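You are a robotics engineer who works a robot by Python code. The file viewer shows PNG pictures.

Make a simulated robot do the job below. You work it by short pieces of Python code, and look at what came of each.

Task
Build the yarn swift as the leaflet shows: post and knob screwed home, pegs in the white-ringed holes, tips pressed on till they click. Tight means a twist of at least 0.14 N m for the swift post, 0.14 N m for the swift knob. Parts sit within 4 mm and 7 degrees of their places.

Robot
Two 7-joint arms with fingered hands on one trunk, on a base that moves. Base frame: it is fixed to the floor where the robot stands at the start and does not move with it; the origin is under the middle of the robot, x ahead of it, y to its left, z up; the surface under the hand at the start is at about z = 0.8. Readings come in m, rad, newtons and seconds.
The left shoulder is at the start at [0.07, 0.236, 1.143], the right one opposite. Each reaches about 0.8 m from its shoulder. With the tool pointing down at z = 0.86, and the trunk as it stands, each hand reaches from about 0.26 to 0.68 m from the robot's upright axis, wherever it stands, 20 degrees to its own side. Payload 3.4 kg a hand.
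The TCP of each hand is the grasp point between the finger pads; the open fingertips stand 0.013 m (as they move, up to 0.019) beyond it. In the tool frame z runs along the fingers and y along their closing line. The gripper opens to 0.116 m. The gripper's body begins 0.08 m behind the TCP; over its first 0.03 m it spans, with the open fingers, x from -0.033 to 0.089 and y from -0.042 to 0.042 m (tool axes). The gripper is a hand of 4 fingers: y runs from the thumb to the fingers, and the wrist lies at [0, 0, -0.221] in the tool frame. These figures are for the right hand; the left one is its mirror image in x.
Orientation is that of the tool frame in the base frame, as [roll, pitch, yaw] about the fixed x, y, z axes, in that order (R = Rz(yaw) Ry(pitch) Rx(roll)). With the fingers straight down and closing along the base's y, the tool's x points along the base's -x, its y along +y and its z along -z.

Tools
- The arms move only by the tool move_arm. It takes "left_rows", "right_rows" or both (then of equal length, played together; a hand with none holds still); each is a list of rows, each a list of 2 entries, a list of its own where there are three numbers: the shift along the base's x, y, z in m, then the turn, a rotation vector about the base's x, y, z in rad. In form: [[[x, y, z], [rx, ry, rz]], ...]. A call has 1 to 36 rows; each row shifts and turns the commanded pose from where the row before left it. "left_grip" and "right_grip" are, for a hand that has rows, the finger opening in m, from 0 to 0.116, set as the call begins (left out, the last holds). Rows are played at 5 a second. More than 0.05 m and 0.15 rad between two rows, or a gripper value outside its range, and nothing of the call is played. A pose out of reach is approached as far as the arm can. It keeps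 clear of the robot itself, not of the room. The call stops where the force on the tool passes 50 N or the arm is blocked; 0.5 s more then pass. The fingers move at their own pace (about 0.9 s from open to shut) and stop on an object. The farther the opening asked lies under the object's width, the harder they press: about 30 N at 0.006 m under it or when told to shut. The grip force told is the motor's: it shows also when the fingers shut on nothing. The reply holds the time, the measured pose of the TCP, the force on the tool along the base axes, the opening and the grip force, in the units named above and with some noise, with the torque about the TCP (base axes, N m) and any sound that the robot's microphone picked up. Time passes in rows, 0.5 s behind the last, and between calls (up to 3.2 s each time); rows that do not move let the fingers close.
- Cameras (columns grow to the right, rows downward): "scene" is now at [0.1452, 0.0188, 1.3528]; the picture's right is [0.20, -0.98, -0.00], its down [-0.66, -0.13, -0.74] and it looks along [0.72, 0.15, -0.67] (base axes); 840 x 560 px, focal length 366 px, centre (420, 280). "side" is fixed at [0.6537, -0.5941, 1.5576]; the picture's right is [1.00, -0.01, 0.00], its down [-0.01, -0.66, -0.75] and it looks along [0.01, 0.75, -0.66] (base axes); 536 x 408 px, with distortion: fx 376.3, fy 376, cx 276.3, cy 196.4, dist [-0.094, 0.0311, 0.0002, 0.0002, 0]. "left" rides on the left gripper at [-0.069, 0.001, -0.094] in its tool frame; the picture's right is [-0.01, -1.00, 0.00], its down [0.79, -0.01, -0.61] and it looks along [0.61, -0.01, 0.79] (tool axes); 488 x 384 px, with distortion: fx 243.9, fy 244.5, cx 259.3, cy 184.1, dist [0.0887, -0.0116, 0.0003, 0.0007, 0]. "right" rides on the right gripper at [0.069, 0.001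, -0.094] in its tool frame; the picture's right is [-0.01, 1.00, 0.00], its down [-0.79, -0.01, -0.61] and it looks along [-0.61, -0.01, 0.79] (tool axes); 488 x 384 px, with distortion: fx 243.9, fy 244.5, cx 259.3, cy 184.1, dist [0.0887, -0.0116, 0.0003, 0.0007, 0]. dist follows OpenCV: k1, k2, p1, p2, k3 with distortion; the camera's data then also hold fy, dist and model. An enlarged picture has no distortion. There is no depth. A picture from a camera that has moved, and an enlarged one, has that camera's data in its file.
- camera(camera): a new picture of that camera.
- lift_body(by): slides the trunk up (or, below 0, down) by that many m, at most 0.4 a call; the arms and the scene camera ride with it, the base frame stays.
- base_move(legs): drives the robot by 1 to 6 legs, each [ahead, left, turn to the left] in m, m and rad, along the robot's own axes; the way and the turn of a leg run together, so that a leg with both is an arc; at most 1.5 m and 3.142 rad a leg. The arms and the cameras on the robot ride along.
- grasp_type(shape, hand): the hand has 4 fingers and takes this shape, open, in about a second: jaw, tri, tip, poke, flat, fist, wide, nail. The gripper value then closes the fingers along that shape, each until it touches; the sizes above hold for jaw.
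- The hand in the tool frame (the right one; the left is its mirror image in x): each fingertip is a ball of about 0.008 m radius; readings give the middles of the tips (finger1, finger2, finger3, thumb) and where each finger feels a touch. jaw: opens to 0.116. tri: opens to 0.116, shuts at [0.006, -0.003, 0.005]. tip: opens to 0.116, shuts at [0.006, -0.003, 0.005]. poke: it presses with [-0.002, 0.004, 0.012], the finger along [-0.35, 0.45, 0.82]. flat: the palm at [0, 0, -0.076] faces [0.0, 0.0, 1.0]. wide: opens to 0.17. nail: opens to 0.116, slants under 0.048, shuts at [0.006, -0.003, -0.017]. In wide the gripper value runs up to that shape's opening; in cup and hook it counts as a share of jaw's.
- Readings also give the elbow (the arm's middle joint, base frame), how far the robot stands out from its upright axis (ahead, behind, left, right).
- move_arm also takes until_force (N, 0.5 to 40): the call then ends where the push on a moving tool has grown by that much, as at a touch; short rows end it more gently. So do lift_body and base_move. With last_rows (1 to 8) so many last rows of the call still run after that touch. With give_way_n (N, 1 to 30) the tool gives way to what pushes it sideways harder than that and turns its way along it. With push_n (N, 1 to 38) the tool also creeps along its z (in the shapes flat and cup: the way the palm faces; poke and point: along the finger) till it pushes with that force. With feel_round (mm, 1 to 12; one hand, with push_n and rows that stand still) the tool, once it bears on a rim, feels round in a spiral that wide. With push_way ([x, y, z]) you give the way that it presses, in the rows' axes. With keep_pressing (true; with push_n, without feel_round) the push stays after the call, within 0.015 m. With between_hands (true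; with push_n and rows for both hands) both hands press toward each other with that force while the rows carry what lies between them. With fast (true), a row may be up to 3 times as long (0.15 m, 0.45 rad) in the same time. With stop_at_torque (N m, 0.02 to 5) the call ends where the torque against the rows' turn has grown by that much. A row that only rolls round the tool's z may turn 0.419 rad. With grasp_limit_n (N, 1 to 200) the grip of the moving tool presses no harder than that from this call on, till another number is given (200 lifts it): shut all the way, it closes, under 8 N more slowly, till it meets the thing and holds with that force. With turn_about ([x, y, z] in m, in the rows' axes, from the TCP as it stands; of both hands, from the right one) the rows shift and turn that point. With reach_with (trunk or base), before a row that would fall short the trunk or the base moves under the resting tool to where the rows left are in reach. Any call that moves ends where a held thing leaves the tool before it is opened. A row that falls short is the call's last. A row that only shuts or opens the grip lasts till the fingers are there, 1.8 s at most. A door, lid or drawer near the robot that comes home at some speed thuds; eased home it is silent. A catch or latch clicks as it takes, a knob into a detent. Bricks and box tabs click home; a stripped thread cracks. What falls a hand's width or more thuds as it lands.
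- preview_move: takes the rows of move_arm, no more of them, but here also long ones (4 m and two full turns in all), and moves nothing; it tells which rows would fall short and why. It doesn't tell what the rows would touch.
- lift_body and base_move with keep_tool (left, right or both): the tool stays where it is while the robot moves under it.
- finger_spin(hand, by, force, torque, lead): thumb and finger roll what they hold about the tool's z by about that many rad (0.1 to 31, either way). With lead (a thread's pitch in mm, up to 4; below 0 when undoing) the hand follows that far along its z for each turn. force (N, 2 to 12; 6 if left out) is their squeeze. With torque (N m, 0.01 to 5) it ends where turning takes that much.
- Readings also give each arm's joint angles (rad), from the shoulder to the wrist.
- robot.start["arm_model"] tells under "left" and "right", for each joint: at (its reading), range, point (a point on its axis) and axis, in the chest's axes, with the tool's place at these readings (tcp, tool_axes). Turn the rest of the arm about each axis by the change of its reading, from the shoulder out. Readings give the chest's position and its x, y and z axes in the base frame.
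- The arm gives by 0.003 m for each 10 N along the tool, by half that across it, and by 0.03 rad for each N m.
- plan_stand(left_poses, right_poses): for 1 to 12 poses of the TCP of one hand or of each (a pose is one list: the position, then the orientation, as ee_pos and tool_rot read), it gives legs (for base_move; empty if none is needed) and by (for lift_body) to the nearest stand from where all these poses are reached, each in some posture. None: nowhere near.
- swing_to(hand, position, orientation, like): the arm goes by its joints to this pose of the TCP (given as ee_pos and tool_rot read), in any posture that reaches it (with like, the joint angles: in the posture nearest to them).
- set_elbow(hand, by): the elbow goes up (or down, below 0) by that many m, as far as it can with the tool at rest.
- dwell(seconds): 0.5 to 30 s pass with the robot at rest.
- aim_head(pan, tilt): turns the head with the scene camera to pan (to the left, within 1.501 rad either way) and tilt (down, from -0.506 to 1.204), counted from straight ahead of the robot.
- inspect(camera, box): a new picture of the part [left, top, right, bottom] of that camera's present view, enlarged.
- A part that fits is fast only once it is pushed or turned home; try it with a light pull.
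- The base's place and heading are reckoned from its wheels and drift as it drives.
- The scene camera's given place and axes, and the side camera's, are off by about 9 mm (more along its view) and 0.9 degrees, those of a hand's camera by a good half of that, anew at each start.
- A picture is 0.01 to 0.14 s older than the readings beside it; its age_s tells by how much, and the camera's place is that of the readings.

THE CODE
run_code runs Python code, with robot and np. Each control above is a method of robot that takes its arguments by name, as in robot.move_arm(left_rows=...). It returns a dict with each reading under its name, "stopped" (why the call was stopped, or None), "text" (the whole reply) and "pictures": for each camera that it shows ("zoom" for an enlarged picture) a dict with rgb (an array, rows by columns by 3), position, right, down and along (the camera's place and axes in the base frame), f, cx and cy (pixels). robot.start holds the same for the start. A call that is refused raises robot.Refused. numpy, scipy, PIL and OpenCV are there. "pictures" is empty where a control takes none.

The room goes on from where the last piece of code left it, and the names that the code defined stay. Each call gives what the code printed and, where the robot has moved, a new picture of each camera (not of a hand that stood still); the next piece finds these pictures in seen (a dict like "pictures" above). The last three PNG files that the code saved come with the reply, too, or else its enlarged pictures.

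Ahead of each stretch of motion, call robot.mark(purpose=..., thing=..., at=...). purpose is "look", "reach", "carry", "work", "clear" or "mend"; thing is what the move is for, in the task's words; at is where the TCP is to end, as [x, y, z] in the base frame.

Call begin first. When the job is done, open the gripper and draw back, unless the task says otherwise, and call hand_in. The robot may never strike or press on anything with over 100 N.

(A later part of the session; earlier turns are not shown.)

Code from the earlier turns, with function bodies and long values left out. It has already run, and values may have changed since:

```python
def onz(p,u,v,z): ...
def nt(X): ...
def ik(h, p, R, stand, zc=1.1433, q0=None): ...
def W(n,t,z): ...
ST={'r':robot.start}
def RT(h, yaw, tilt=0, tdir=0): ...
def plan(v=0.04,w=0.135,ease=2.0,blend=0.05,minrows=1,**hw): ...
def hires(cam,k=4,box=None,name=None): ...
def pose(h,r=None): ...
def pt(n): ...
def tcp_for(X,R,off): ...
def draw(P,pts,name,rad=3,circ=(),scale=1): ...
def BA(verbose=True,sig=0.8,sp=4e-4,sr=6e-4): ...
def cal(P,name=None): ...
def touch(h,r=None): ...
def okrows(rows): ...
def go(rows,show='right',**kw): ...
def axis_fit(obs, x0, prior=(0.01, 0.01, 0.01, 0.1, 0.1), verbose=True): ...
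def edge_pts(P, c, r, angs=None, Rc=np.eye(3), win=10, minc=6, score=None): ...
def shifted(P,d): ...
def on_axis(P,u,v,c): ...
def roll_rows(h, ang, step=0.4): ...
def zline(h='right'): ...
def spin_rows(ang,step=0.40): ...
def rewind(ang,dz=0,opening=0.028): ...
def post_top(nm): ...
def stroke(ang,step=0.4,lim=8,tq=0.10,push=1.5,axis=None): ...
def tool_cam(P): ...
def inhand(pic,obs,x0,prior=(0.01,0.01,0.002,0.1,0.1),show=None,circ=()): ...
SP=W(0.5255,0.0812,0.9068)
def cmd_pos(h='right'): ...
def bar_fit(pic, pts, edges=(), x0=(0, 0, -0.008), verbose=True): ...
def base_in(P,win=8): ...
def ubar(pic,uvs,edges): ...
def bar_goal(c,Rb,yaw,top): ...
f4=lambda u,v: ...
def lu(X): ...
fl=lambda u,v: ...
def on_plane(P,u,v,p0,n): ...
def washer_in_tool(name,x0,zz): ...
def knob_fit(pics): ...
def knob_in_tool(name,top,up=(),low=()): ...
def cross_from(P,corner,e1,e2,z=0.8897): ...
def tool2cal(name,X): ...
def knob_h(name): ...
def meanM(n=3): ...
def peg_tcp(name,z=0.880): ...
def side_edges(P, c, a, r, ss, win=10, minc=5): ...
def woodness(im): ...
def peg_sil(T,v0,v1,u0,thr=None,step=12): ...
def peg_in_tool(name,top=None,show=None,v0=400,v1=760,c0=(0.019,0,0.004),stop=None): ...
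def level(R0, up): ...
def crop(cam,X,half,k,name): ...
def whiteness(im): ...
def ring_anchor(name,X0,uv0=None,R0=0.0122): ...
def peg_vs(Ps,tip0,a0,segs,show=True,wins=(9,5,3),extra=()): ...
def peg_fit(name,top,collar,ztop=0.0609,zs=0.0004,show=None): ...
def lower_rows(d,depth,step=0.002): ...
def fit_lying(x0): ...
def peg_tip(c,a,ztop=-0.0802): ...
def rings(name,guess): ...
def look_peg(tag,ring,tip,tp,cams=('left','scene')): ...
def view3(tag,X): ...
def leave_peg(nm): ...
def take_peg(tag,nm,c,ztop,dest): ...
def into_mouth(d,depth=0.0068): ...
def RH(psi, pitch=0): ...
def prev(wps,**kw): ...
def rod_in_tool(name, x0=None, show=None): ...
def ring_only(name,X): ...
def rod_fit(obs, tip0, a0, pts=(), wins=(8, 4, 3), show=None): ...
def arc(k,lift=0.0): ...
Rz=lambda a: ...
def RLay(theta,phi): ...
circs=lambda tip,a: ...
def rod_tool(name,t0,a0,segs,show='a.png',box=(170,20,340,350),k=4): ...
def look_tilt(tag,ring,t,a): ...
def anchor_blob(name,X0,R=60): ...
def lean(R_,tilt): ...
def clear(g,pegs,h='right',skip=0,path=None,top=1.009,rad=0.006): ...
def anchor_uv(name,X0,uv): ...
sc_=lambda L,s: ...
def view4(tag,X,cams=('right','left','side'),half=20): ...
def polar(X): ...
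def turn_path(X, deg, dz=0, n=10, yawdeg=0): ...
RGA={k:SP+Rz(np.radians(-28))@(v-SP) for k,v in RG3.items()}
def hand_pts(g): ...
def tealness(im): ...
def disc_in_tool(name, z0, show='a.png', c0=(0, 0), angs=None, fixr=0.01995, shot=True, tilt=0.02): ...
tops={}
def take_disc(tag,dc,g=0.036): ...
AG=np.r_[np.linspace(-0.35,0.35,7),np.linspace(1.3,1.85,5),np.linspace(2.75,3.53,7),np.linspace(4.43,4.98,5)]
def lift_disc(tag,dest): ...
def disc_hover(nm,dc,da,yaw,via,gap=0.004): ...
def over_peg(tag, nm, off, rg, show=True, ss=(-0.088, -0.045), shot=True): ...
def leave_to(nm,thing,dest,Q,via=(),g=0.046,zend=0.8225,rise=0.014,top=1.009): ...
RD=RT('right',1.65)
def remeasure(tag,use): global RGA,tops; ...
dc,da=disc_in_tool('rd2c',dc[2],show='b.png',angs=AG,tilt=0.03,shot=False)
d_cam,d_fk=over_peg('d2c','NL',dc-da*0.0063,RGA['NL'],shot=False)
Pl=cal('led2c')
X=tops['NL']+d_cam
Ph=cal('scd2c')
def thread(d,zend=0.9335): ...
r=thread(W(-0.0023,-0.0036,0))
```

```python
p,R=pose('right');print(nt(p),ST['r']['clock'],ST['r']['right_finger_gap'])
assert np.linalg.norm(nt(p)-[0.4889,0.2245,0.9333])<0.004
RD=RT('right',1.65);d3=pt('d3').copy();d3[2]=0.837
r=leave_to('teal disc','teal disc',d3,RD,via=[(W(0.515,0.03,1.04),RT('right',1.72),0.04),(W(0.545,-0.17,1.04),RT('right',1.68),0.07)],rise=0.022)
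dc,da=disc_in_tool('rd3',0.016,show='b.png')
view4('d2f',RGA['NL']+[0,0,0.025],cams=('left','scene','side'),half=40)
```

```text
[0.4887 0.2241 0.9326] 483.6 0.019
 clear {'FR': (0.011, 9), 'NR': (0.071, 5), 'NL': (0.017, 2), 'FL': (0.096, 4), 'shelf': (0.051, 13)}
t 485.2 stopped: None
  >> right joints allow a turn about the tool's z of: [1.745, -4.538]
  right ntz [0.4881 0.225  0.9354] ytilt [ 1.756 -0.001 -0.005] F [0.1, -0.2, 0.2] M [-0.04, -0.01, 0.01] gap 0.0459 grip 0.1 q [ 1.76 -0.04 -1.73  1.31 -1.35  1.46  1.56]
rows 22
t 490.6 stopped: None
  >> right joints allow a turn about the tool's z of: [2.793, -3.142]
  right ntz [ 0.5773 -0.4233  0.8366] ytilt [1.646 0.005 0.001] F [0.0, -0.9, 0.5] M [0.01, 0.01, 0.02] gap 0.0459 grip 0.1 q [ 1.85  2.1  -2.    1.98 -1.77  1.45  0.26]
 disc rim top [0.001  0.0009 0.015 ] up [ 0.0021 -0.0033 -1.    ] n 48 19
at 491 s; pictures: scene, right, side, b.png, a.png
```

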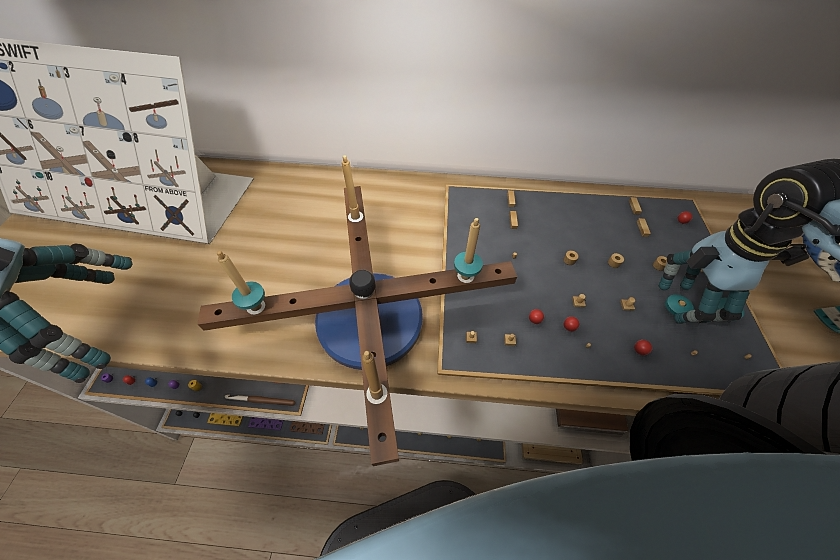

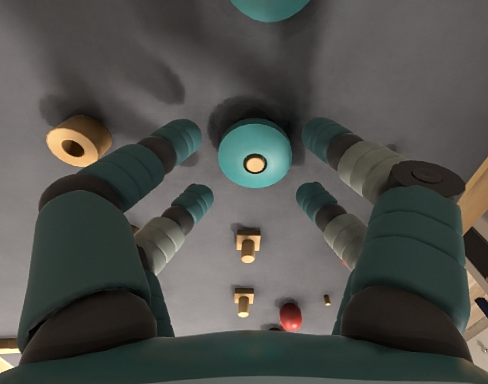

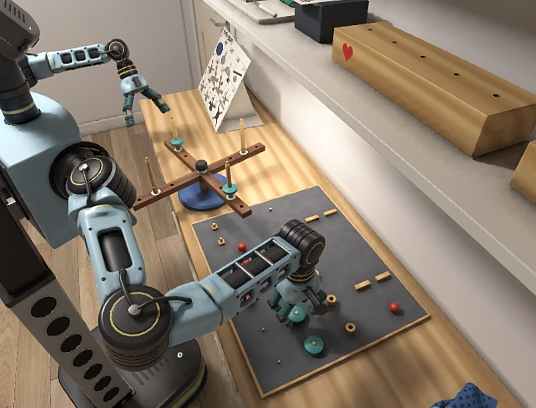

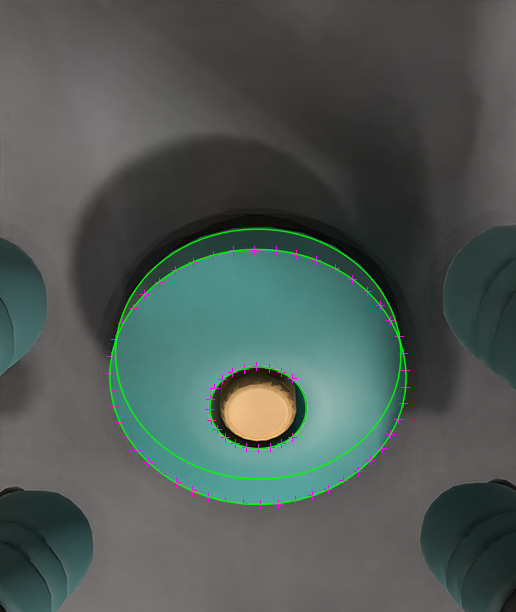

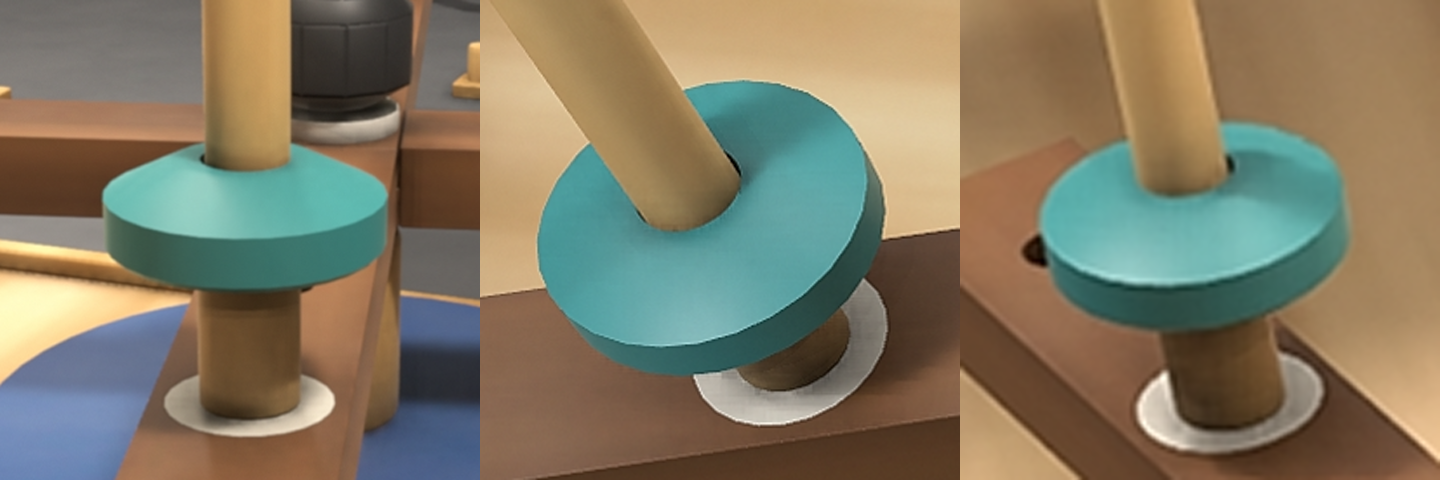

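```python
remeasure('3',('NR','FL'))
r,c=take_disc('3',dc+[0,0,0.0012])
assert abs(c[0])<0.002 and abs(c[1])<0.002 and -0.001<c[2]<0.003
dc,da=lift_disc('3',tops['NR'])
```

```text
NR [ 0.0002 -0.0003  0.    ] [194.0611   0.15  ]
   FL [0.0015 0.0006 0.    ] [13.9362  0.1511]
  turn [0.14 0.1 ]
rows 5
t 492.0 stopped: None
  >> right joints allow a turn about the tool's z of: [2.793, -3.142]
  right ntz [ 0.5786 -0.4221  0.8244] ytilt [1.646 0.005 0.001] F [-0.5, 0.5, 0.8] M [-0.01, -0.02, -0.01] gap 0.0359 grip 0.0 q [ 1.84  2.09 -2.03  1.96 -1.78  1.41  0.26]
 disc rim top [0.0005 0.0008 0.0023] up [ 0.002  -0.0089 -1.    ] n 24 20
t 493.5 stopped: None
  >> right joints allow a turn about the tool's z of: [2.793, -3.142]
  right ntz [ 0.5786 -0.4221  0.8244] ytilt [1.646 0.005 0.001] F [0.0, 0.0, -1.1] M [0.0, 0.03, -0.02] gap 0.0196 grip 6.5 q [ 1.84  2.09 -2.03  1.96 -1.78  1.4   0.26]
  tips [[0.0186, 0.017, 0.0045], [-0.0194, 0.018, 0.0039], [-0.0194, -0.0165, 0.0036], [0.0185, -0.0155, 0.0044]] | ['right_mean force: [-0.2, -0.17, -0.14]', 'right_touch: [[0.0142, 0.014, 0.004], [-0.0143, 0.0142, 0.0038], [-0.0141, -0.0116, 0.0039], [0.0156, -0.0116, 0.0032]]']
rows 5
t 495.1 stopped: None
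  >> right joints allow a turn about the tool's z of: [2.793, -3.142]
  right ntz [ 0.5776 -0.4241  0.8588] ytilt [1.646 0.005 0.001] F [-0.6, -0.7, -0.6] M [0.01, 0.05, 0.04] gap 0.0191 grip 5.7 q [ 1.83  2.1  -1.9   2.   -1.74  1.52  0.26]
  tips [[0.0189, 0.0157, 0.0042], [-0.0194, 0.018, 0.0039], [-0.0191, -0.0151, 0.0039], [0.0185, -0.0155, 0.0044]] | ['right_touch: [[0.0159, 0.0124, 0.0038], [-0.0149, 0.0144, 0.005], [-0.0151, -0.0115, 0.0036], [0.0153, -0.0114, 0.0037]]']
 disc rim top [0.0012 0.001  0.0018] up [ 0.0132 -0.0041 -0.9999] n 21 24
at 495 s; pictures: scene, right, side, b.png, a.png
```

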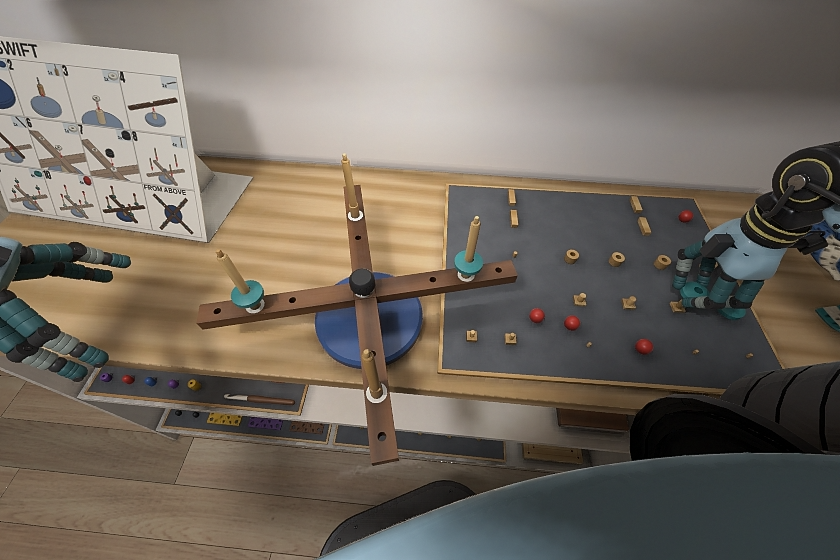

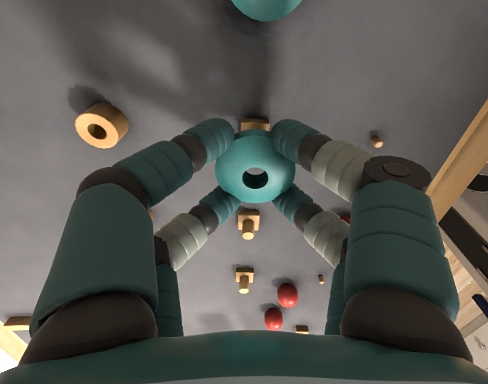

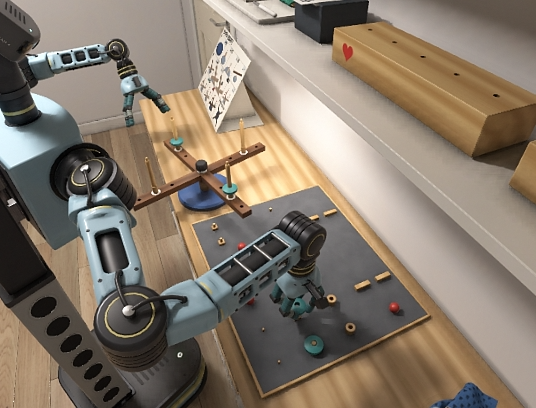

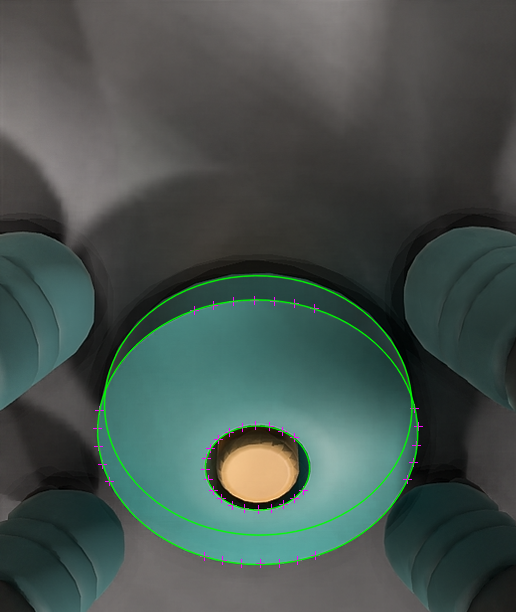

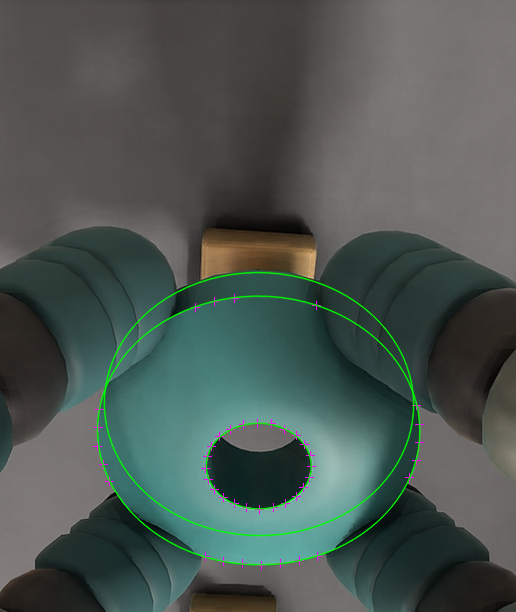

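```python
r=disc_hover('NR',dc,da,1.9,[(W(0.548,-0.22,1.035),RD,0.08),(W(0.485,-0.045,1.045),RT('right',1.8),0.05)],gap=0.005);print(nt(r['right_elbow']))
hires('right',4,[190,10,320,215],'rd3c')
dc,da=disc_in_tool('rd3c',dc[2],show='b.png',angs=AG,tilt=0.03,shot=False)
d_cam,d_fk=over_peg('d3c','NR',dc-da*0.0063,RGA['NR'],shot=False)
view4('d3c',tops['NR'],cams=('left','scene','side'),half=40)
```

```text
clear {'FR': (0.037, 12), 'NR': (0.006, 17), 'NL': (0.155, 19), 'FL': (0.197, 14), 'shelf': (0.053, 8)}
rows 19
t 500.4 stopped: None
  >> right joints allow a turn about the tool's z of: [1.745, -4.887]
  right ntz [0.3797 0.0467 1.0176] ytilt [ 1.905  0.005 -0.008] F [0.2, -0.5, -1.2] M [0.03, -0.01, 0.0] gap 0.02 grip 6.0 q [ 2.05  0.46 -1.58  2.24 -1.11  1.47  1.84]
  tips [[0.019, 0.0169, 0.0033], [-0.0194, 0.018, 0.0039], [-0.0191, -0.0151, 0.0039], [0.0185, -0.0155, 0.0044]] | ['right_touch: [[0.016, 0.0135, 0.0034], [-0.0155, 0.0133, 0.004], [-0.0149, -0.0114, 0.004], [0.0143, -0.0125, 0.0036]]']
[ 0.5278 -0.2181  1.2581]
 disc rim top [0.001  0.0009 0.0015] up [ 0.0067  0.0058 -1.    ] n 19 24
   rd3c ring [0.38   0.0438 0.8897] r 0.0125 inl 36 / 37
  shaft lateral mm 0.25 20 0.23
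  offset by hand cam [-0.0006  0.0014  0.0033] by joints [-0.0009  0.0002  0.0033]
at 500 s; pictures: scene, right, side, b.png, a.png
```

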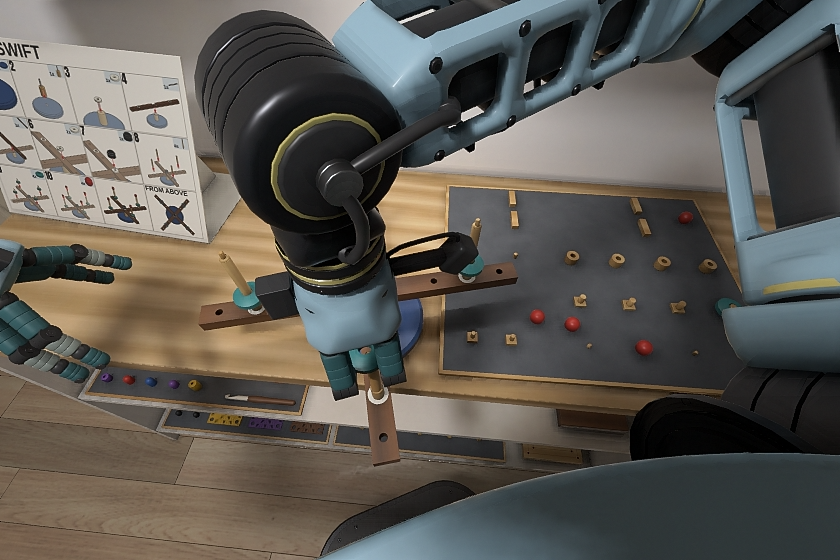

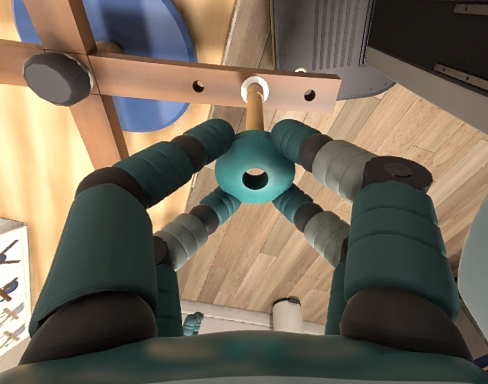

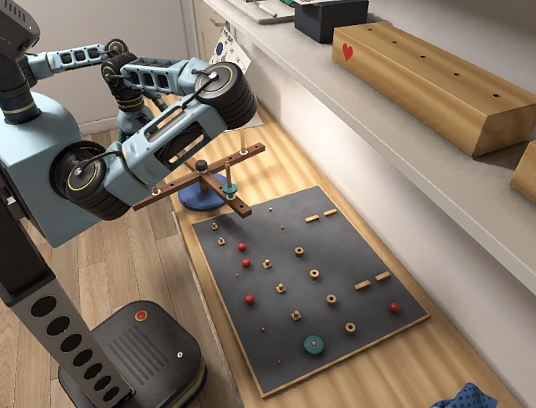

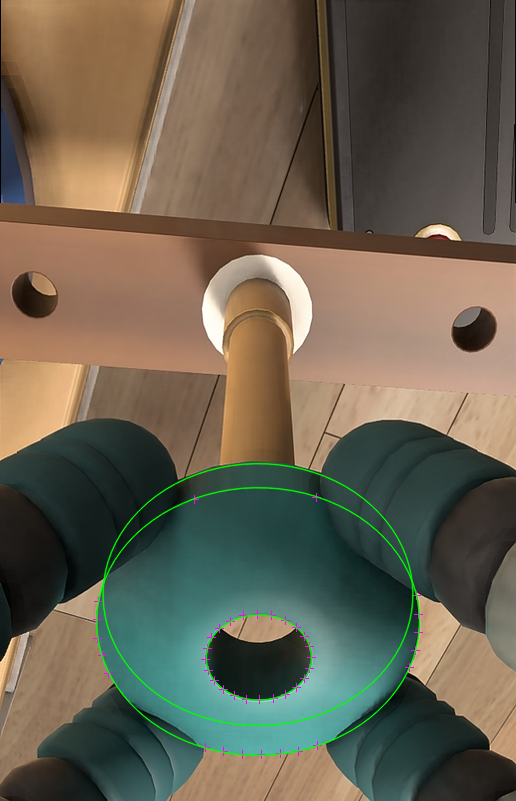

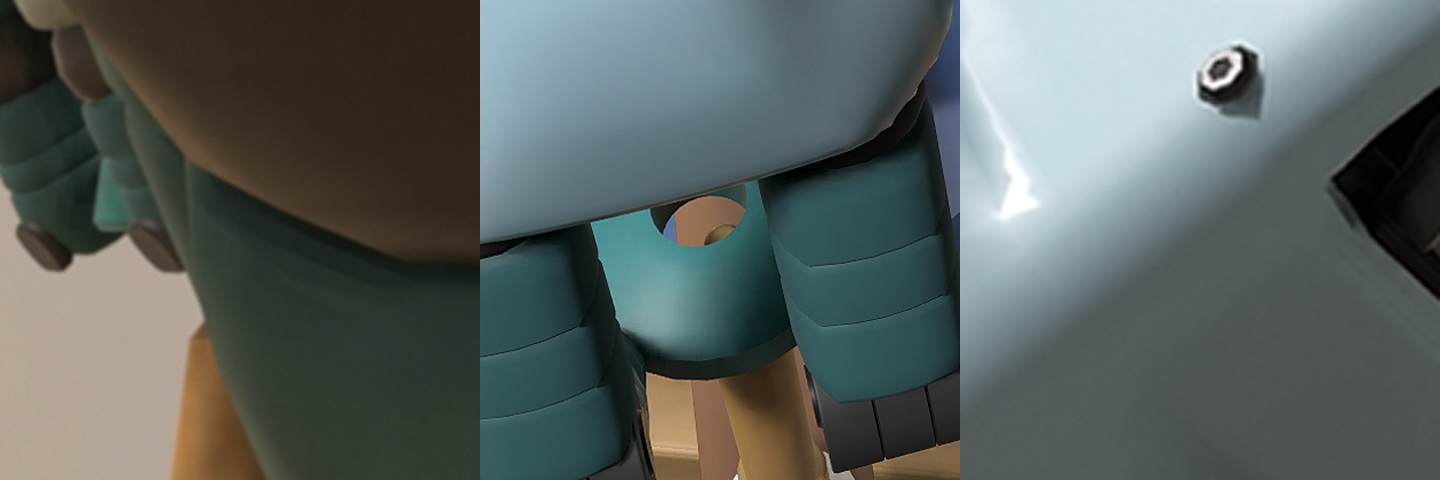

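```python
r=thread(W(0.0006,-0.0015,0))
view4('d3e',RGA['NR']+[0,0,0.03],cams=('left','scene','side'),half=40)
S=cal('sNow')
for uv in ((207,241),(252,176),(0,213)):
    X=onz(S,*uv,0.801);print('leaflet foot',nt(X),np.round(polar(X),3))
pl_,Rl_=pose('left',r)
for q in r['left_fingertips']: X=pl_+Rl_@q;print('left tip',nt(X),np.round(polar(X),3))
```

```text
rows 20
t 505.1 stopped: None
  >> right joints allow a turn about the tool's z of: [2.094, -4.887]
  right ntz [0.3794 0.0463 0.9363] ytilt [ 1.905  0.006 -0.01 ] F [-0.1, 0.2, -0.7] M [0.03, -0.01, 0.02] gap 0.0196 grip 5.3 q [ 1.92  0.42 -1.77  2.31 -1.36  1.33  1.92]
  tips [[0.0182, 0.0158, 0.0038], [-0.0187, 0.0173, 0.0039], [-0.0191, -0.0151, 0.0039], [0.0185, -0.0155, 0.0044]] | ['right_touch: [[0.0163, 0.0137, 0.0033], [-0.0155, 0.0127, 0.0042], [-0.0149, -0.0102, 0.0043], [0.0153, -0.0124, 0.0041]]']
leaflet foot [0.6748 0.4122 0.801 ] [65.728  0.363]
leaflet foot [0.8641 0.3882 0.801 ] [42.202  0.457]
leaflet foot [0.7178 0.8459 0.801 ] [75.886  0.789]
left tip [0.3639 0.3625 0.9396] [119.879   0.324]
left tip [0.3743 0.3322 0.9598] [121.067   0.293]
left tip [0.4993 0.3727 0.9591] [95.141  0.293]
left tip [0.4883 0.4043 0.9405] [96.576  0.325]
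at 505 s; pictures: scene, right, side, a.png
```

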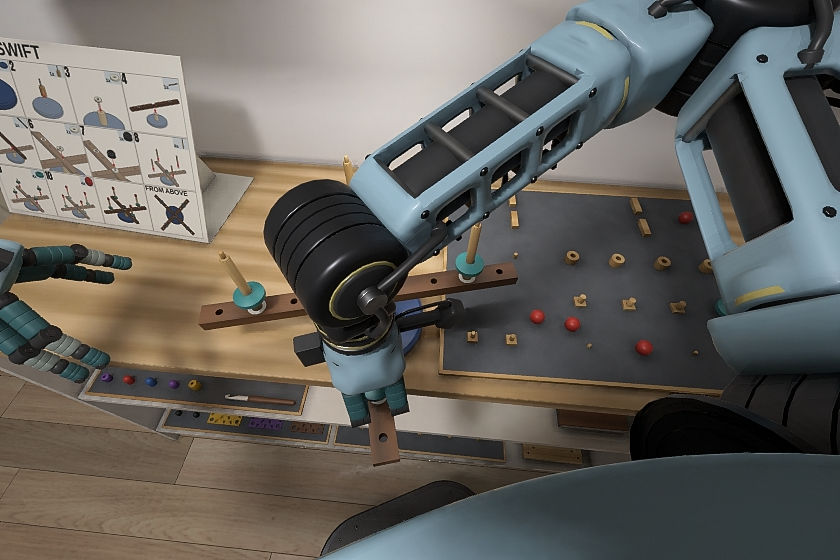

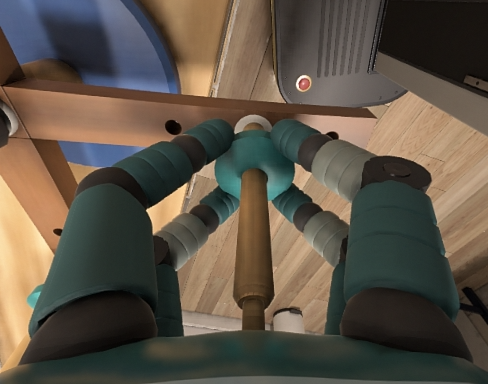

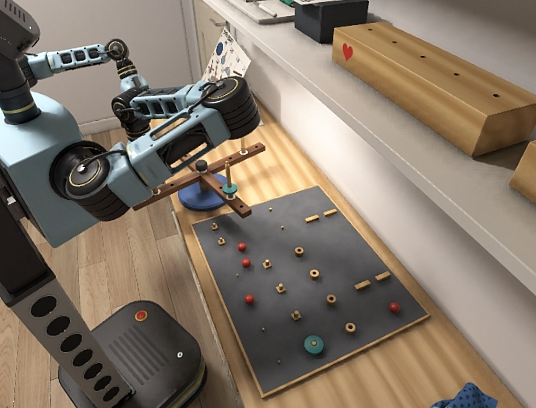

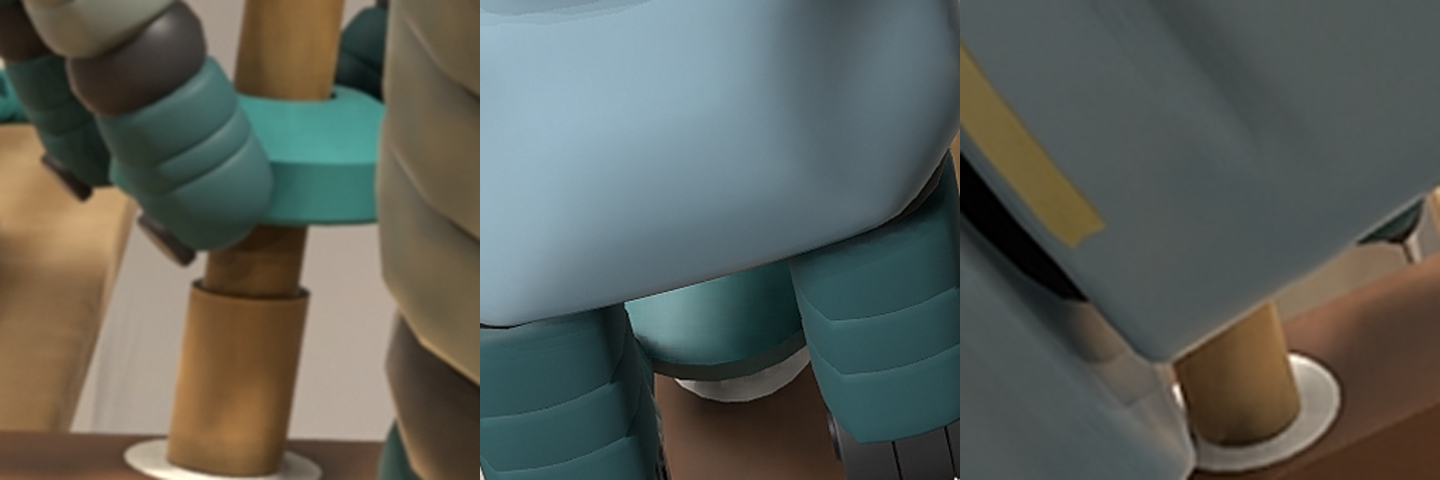

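```python
for deg in (76,-104):
    wps=turn_path(RGA['NR'],deg,-0.002,n=16,yawdeg=-14 if deg>0 else -12)
    rows=plan(v=0.02,ease=3,right=wps);print(deg,len(rows['right_rows']),okrows(rows))
st_=(r['robot x, y, heading']);q=np.array(r['right_joint angles'])
for w_ in turn_path(RGA['NR'],76,-0.002,n=8):
    q,e1_,e2_,el_=ik('right',w_[0],w_[1],st_,r['chest position'][2],q);print(nt(w_[0]),np.round(q,2),round(e1_,4))
```

```text
76 13 True
-104 17 True
[0.3878 0.0203 0.9349] [ 1.93  0.5  -1.79  2.34 -1.37  1.33  1.86] 0.0
[ 0.3996 -0.0016  0.9347] [ 1.94  0.61 -1.82  2.4  -1.38  1.34  1.81] 0.0
[ 0.4148 -0.0213  0.9344] [ 1.95  0.72 -1.85  2.44 -1.39  1.36  1.74] 0.0
[ 0.4331 -0.0381  0.9342] [ 1.97  0.82 -1.88  2.45 -1.4   1.37  1.65] 0.0
[ 0.4539 -0.0517  0.9339] [ 1.97  0.91 -1.9   2.43 -1.42  1.39  1.55] 0.0
[ 0.4766 -0.0617  0.9337] [ 1.98  0.97 -1.93  2.4  -1.43  1.41  1.45] 0.0
[ 0.5007 -0.0678  0.9334] [ 1.98  1.01 -1.94  2.34 -1.43  1.42  1.36] 0.0
[ 0.5255 -0.0699  0.9332] [ 1.97  1.02 -1.95  2.26 -1.43  1.43  1.28] 0.0
at 505 s; pictures: scene, side
```

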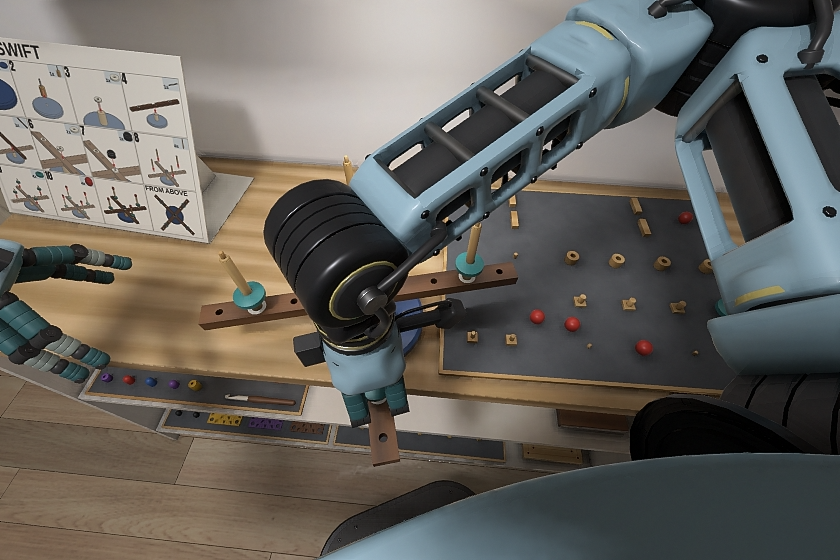

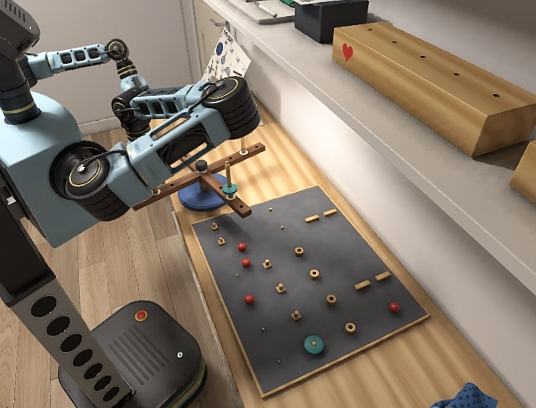

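```python
def turn_by(nm,deg,dz=0,yawdeg=0,v=0.014):
    global RGA,tops
    wps=turn_path(RGA[nm],deg,dz,n=16,yawdeg=yawdeg)
    robot.mark(purpose='work',thing='swift arms',at=[float(v_) for v_ in wps[-1][0]])
    r=go(plan(v=v,ease=3,right=wps));touch('right');Q=Rz(np.radians(deg))
    RGA={k:SP+Q@(v_-SP) for k,v_ in RGA.items()};tops={k:SP+Q@(v_-SP) for k,v_ in tops.items()}
    return r
r=turn_by('NR',76,-0.002,-14)
view4('d3g',RGA['NR']+[0,0,0.03],cams=('left','scene'),half=40)
```

```text
rows 18
t 510.2 stopped: None
  >> right joints allow a turn about the tool's z of: [1.396, -4.538]
  right ntz [ 0.5257 -0.0694  0.9328] ytilt [ 1.66   0.009 -0.01 ] F [0.2, -0.2, 0.1] M [-0.02, 0.03, 0.03] gap 0.0201 grip 5.8 q [ 1.98  1.06 -1.94  2.3  -1.44  1.44  1.52]
  tips [[0.0182, 0.0158, 0.0038], [-0.0187, 0.0173, 0.0039], [-0.0191, -0.0151, 0.0039], [0.0185, -0.0155, 0.0044]] | ['right_touch: [[0.0161, 0.0133, 0.0033], [-0.0147, 0.0138, 0.0036], [-0.0147, -0.0117, 0.0046], [0.0155, -0.0118, 0.0035]]']
at 510 s; pictures: scene, right, side, a.png
```

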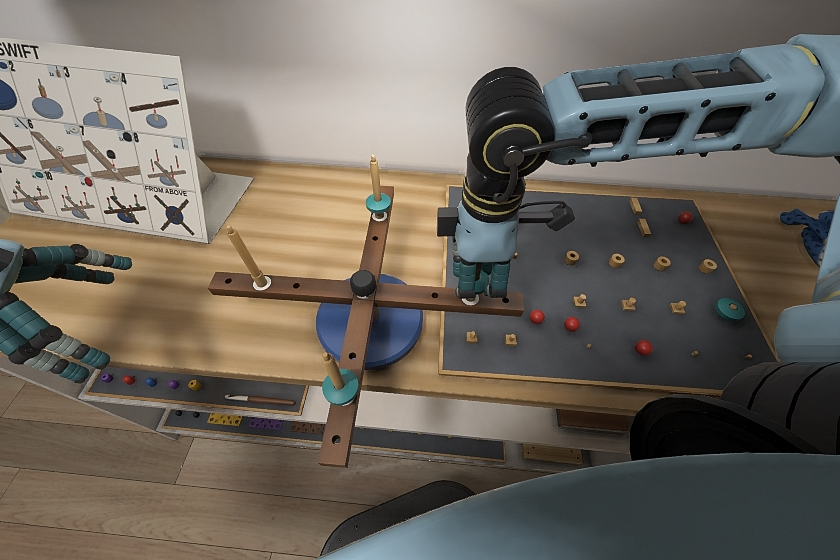

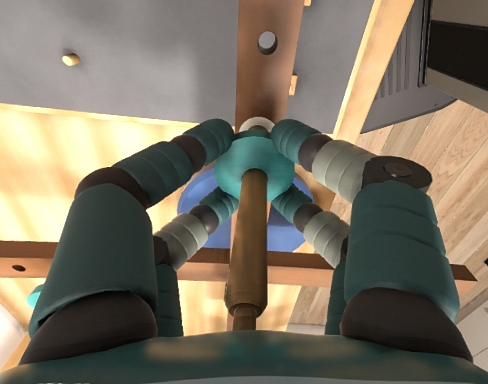

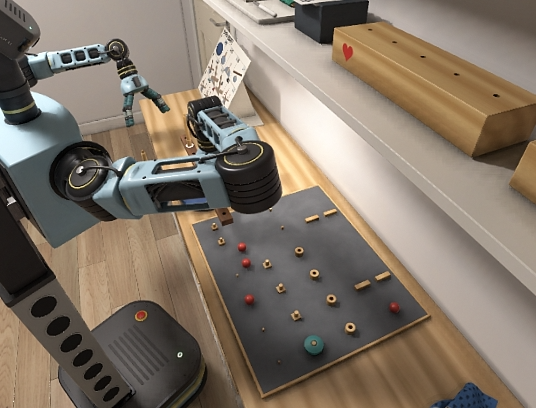

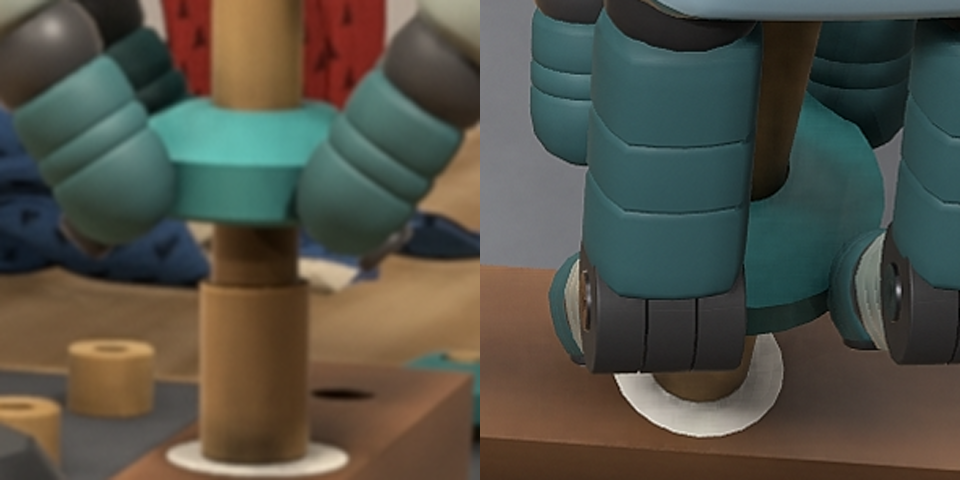

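```python
d4=pt('d4').copy();d4[2]=0.837
r=leave_to('teal disc','teal disc',d4,RD,via=[(W(0.555,-0.25,0.94),RD,0.05)])
dc,da=disc_in_tool('rd4',0.016,show='b.png')
view4('d3f',RGA['NR']+[0,0,0.025],cams=('left','scene','side'),half=40)
remeasure('4',('FL',))
P=crop('scene',SP+[0,0,0.02],(190,150),3,'hB');draw(cal('hB'),list(tops.values()),'c.png')
```

```text
clear {'FR': (0.169, 2), 'NR': (0.015, 2), 'NL': (0.181, 2), 'FL': (0.27, 2), 'shelf': (0.092, 6)}
t 511.9 stopped: None
  >> right joints allow a turn about the tool's z of: [1.396, -4.538]
  right ntz [ 0.5256 -0.0693  0.9355] ytilt [ 1.66   0.009 -0.01 ] F [-0.8, -0.8, -0.4] M [0.01, 0.0, -0.05] gap 0.0468 grip 0.0 q [ 1.98  1.06 -1.94  2.3  -1.44  1.45  1.52]
rows 15
t 515.4 stopped: None
  >> right joints allow a turn about the tool's z of: [3.316, -2.967]
  right ntz [ 0.5747 -0.5038  0.8377] ytilt [ 1.647 -0.003  0.001] F [0.2, 0.0, 0.2] M [0.01, -0.03, -0.03] gap 0.0468 grip 0.1 q [ 1.98  2.17 -1.99  1.75 -1.81  1.54 -0.03]
 disc rim top [-0.001  -0.0018  0.0164] up [-0.0023  0.0057 -1.    ] n 48 15
   FL [0.0034 0.0014 0.    ] [88.6582  0.1509]
  turn [-1.3]
at 515 s; pictures: scene, right, side, b.png, a.png, c.png
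```

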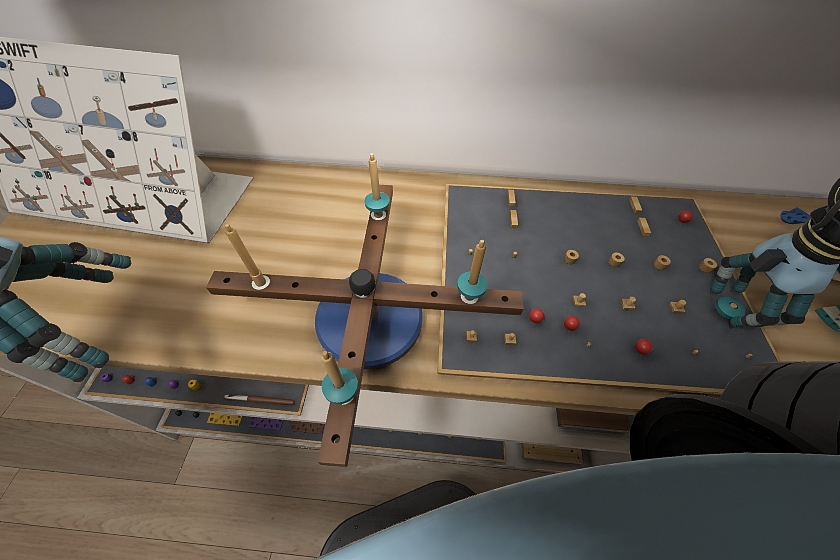

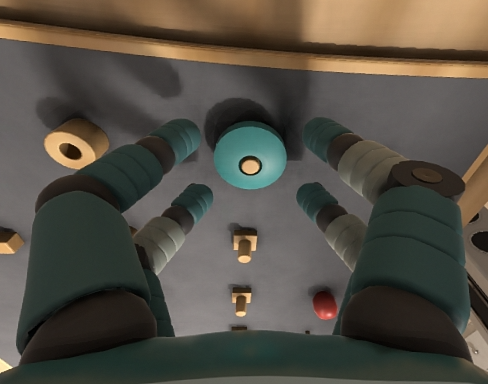

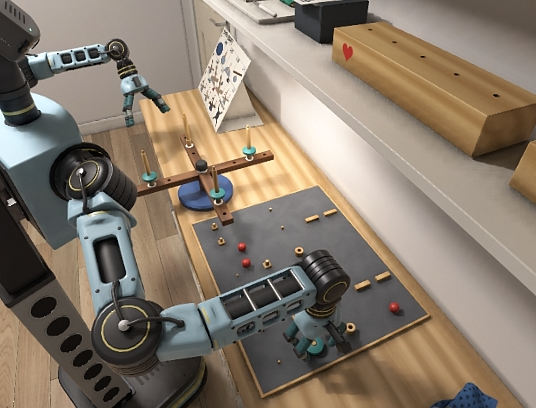

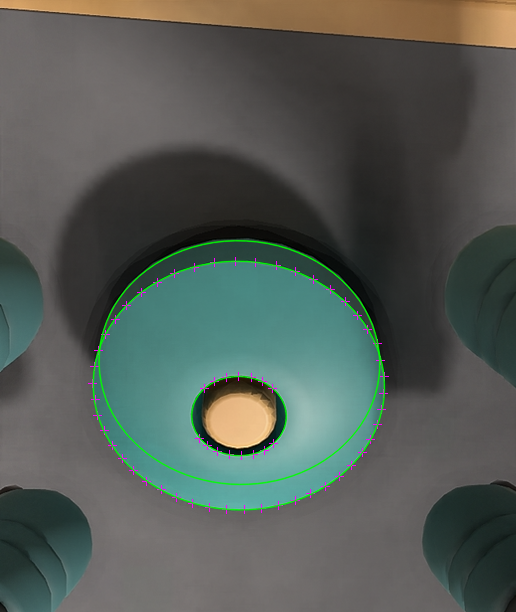

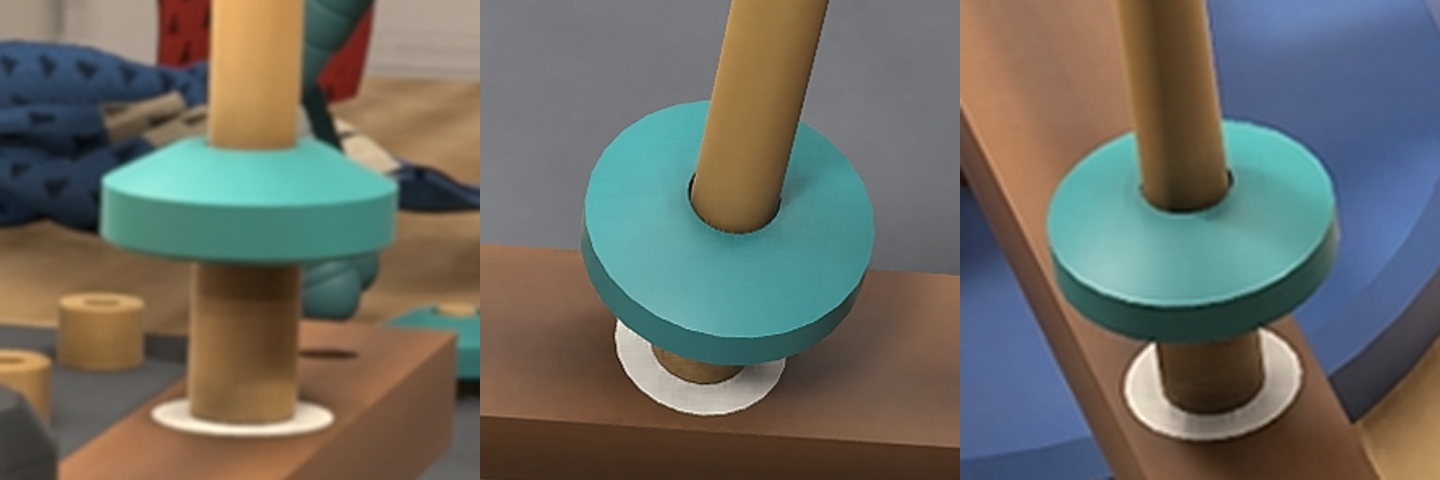

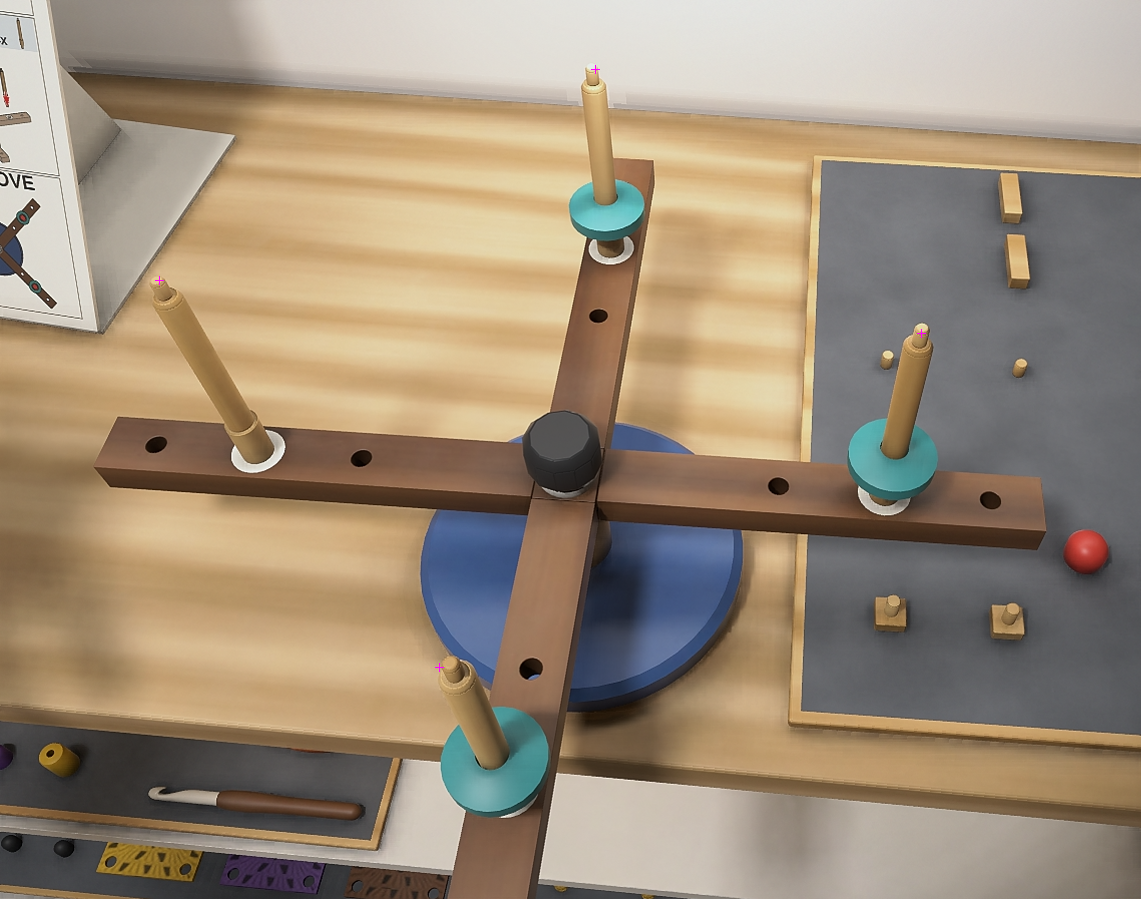

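```python
Ph=cal('hB')
for nm,uv in (('FL',(157,281)),('NR',(922,329)),('NL',(450,661)),('FR',(592,68))):
    X=onz(Ph,*uv,1.0075);print(nm,nt(X),nt(X-tops[nm]));tops[nm]=X
r,c=take_disc('4',dc+[0,0,0.0012])
assert abs(c[0])<0.002 and abs(c[1])<0.002 and -0.001<c[2]<0.003
dc,da=lift_disc('4',tops['FL'])
```

```text
FL [0.5287 0.2312 1.0075] [-0.0008  0.0005  0.    ]
NR [ 0.5244 -0.0694  1.0075] [ 0.0023 -0.0005  0.    ]
NL [0.3772 0.0828 1.0075] [ 0.0022 -0.003   0.    ]
FR [0.6757 0.0787 1.0075] [0.0009 0.0017 0.    ]
rows 6
t 517.1 stopped: None
  >> right joints allow a turn about the tool's z of: [3.316, -2.967]
  right ntz [ 0.577  -0.5045  0.8217] ytilt [ 1.647 -0.003  0.001] F [0.8, 0.4, 0.4] M [0.01, 0.01, 0.05] gap 0.0357 grip 0.1 q [ 1.98  2.16 -2.04  1.73 -1.81  1.49 -0.03]
 disc rim top [-0.0009  0.      0.0006] up [ 0.      0.0024 -1.    ] n 24 16
t 518.4 stopped: None
  >> right joints allow a turn about the tool's z of: [3.316, -2.967]
  right ntz [ 0.5772 -0.5045  0.8212] ytilt [ 1.647 -0.003  0.001] F [-0.5, -0.2, -0.7] M [0.01, -0.03, 0.0] gap 0.0215 grip 5.9 q [ 1.98  2.16 -2.04  1.73 -1.81  1.49 -0.03]
  tips [[0.0193, 0.0167, 0.0038], [-0.0186, 0.0171, 0.0039], [-0.0194, -0.0164, 0.0043], [0.019, -0.0177, 0.0045]] | ['right_mean force: [-0.62, 0.03, 1.8]', 'right_touch: [[0.0146, 0.0132, 0.0043], [-0.0143, 0.0132, 0.0039], [-0.015, -0.0137, 0.004], [0.0154, -0.0131, 0.0041]]']
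rows 5
t 520.4 stopped: None
  >> right joints allow a turn about the tool's z of: [3.142, -2.967]
  right ntz [ 0.5763 -0.5026  0.8561] ytilt [ 1.647 -0.003  0.001] F [-0.4, -0.3, 0.1] M [-0.01, 0.03, -0.04] gap 0.0214 grip 6.0 q [ 1.99  2.17 -1.94  1.76 -1.8   1.59 -0.02]
  tips [[0.0193, 0.0167, 0.0038], [-0.0186, 0.0171, 0.0039], [-0.0195, -0.0166, 0.0047], [0.019, -0.0177, 0.0045]] | ['right_touch: [[0.0144, 0.013, 0.0043], [-0.0149, 0.0126, 0.0039], [-0.0143, -0.013, 0.0043], [0.0145, -0.0121, 0.0034]]']
 disc rim top [ 0.0007 -0.0001 -0.0002] up [ 0.0031  0.007  -1.    ] n 21 23
at 520 s; pictures: scene, right, side, b.png, a.png
```

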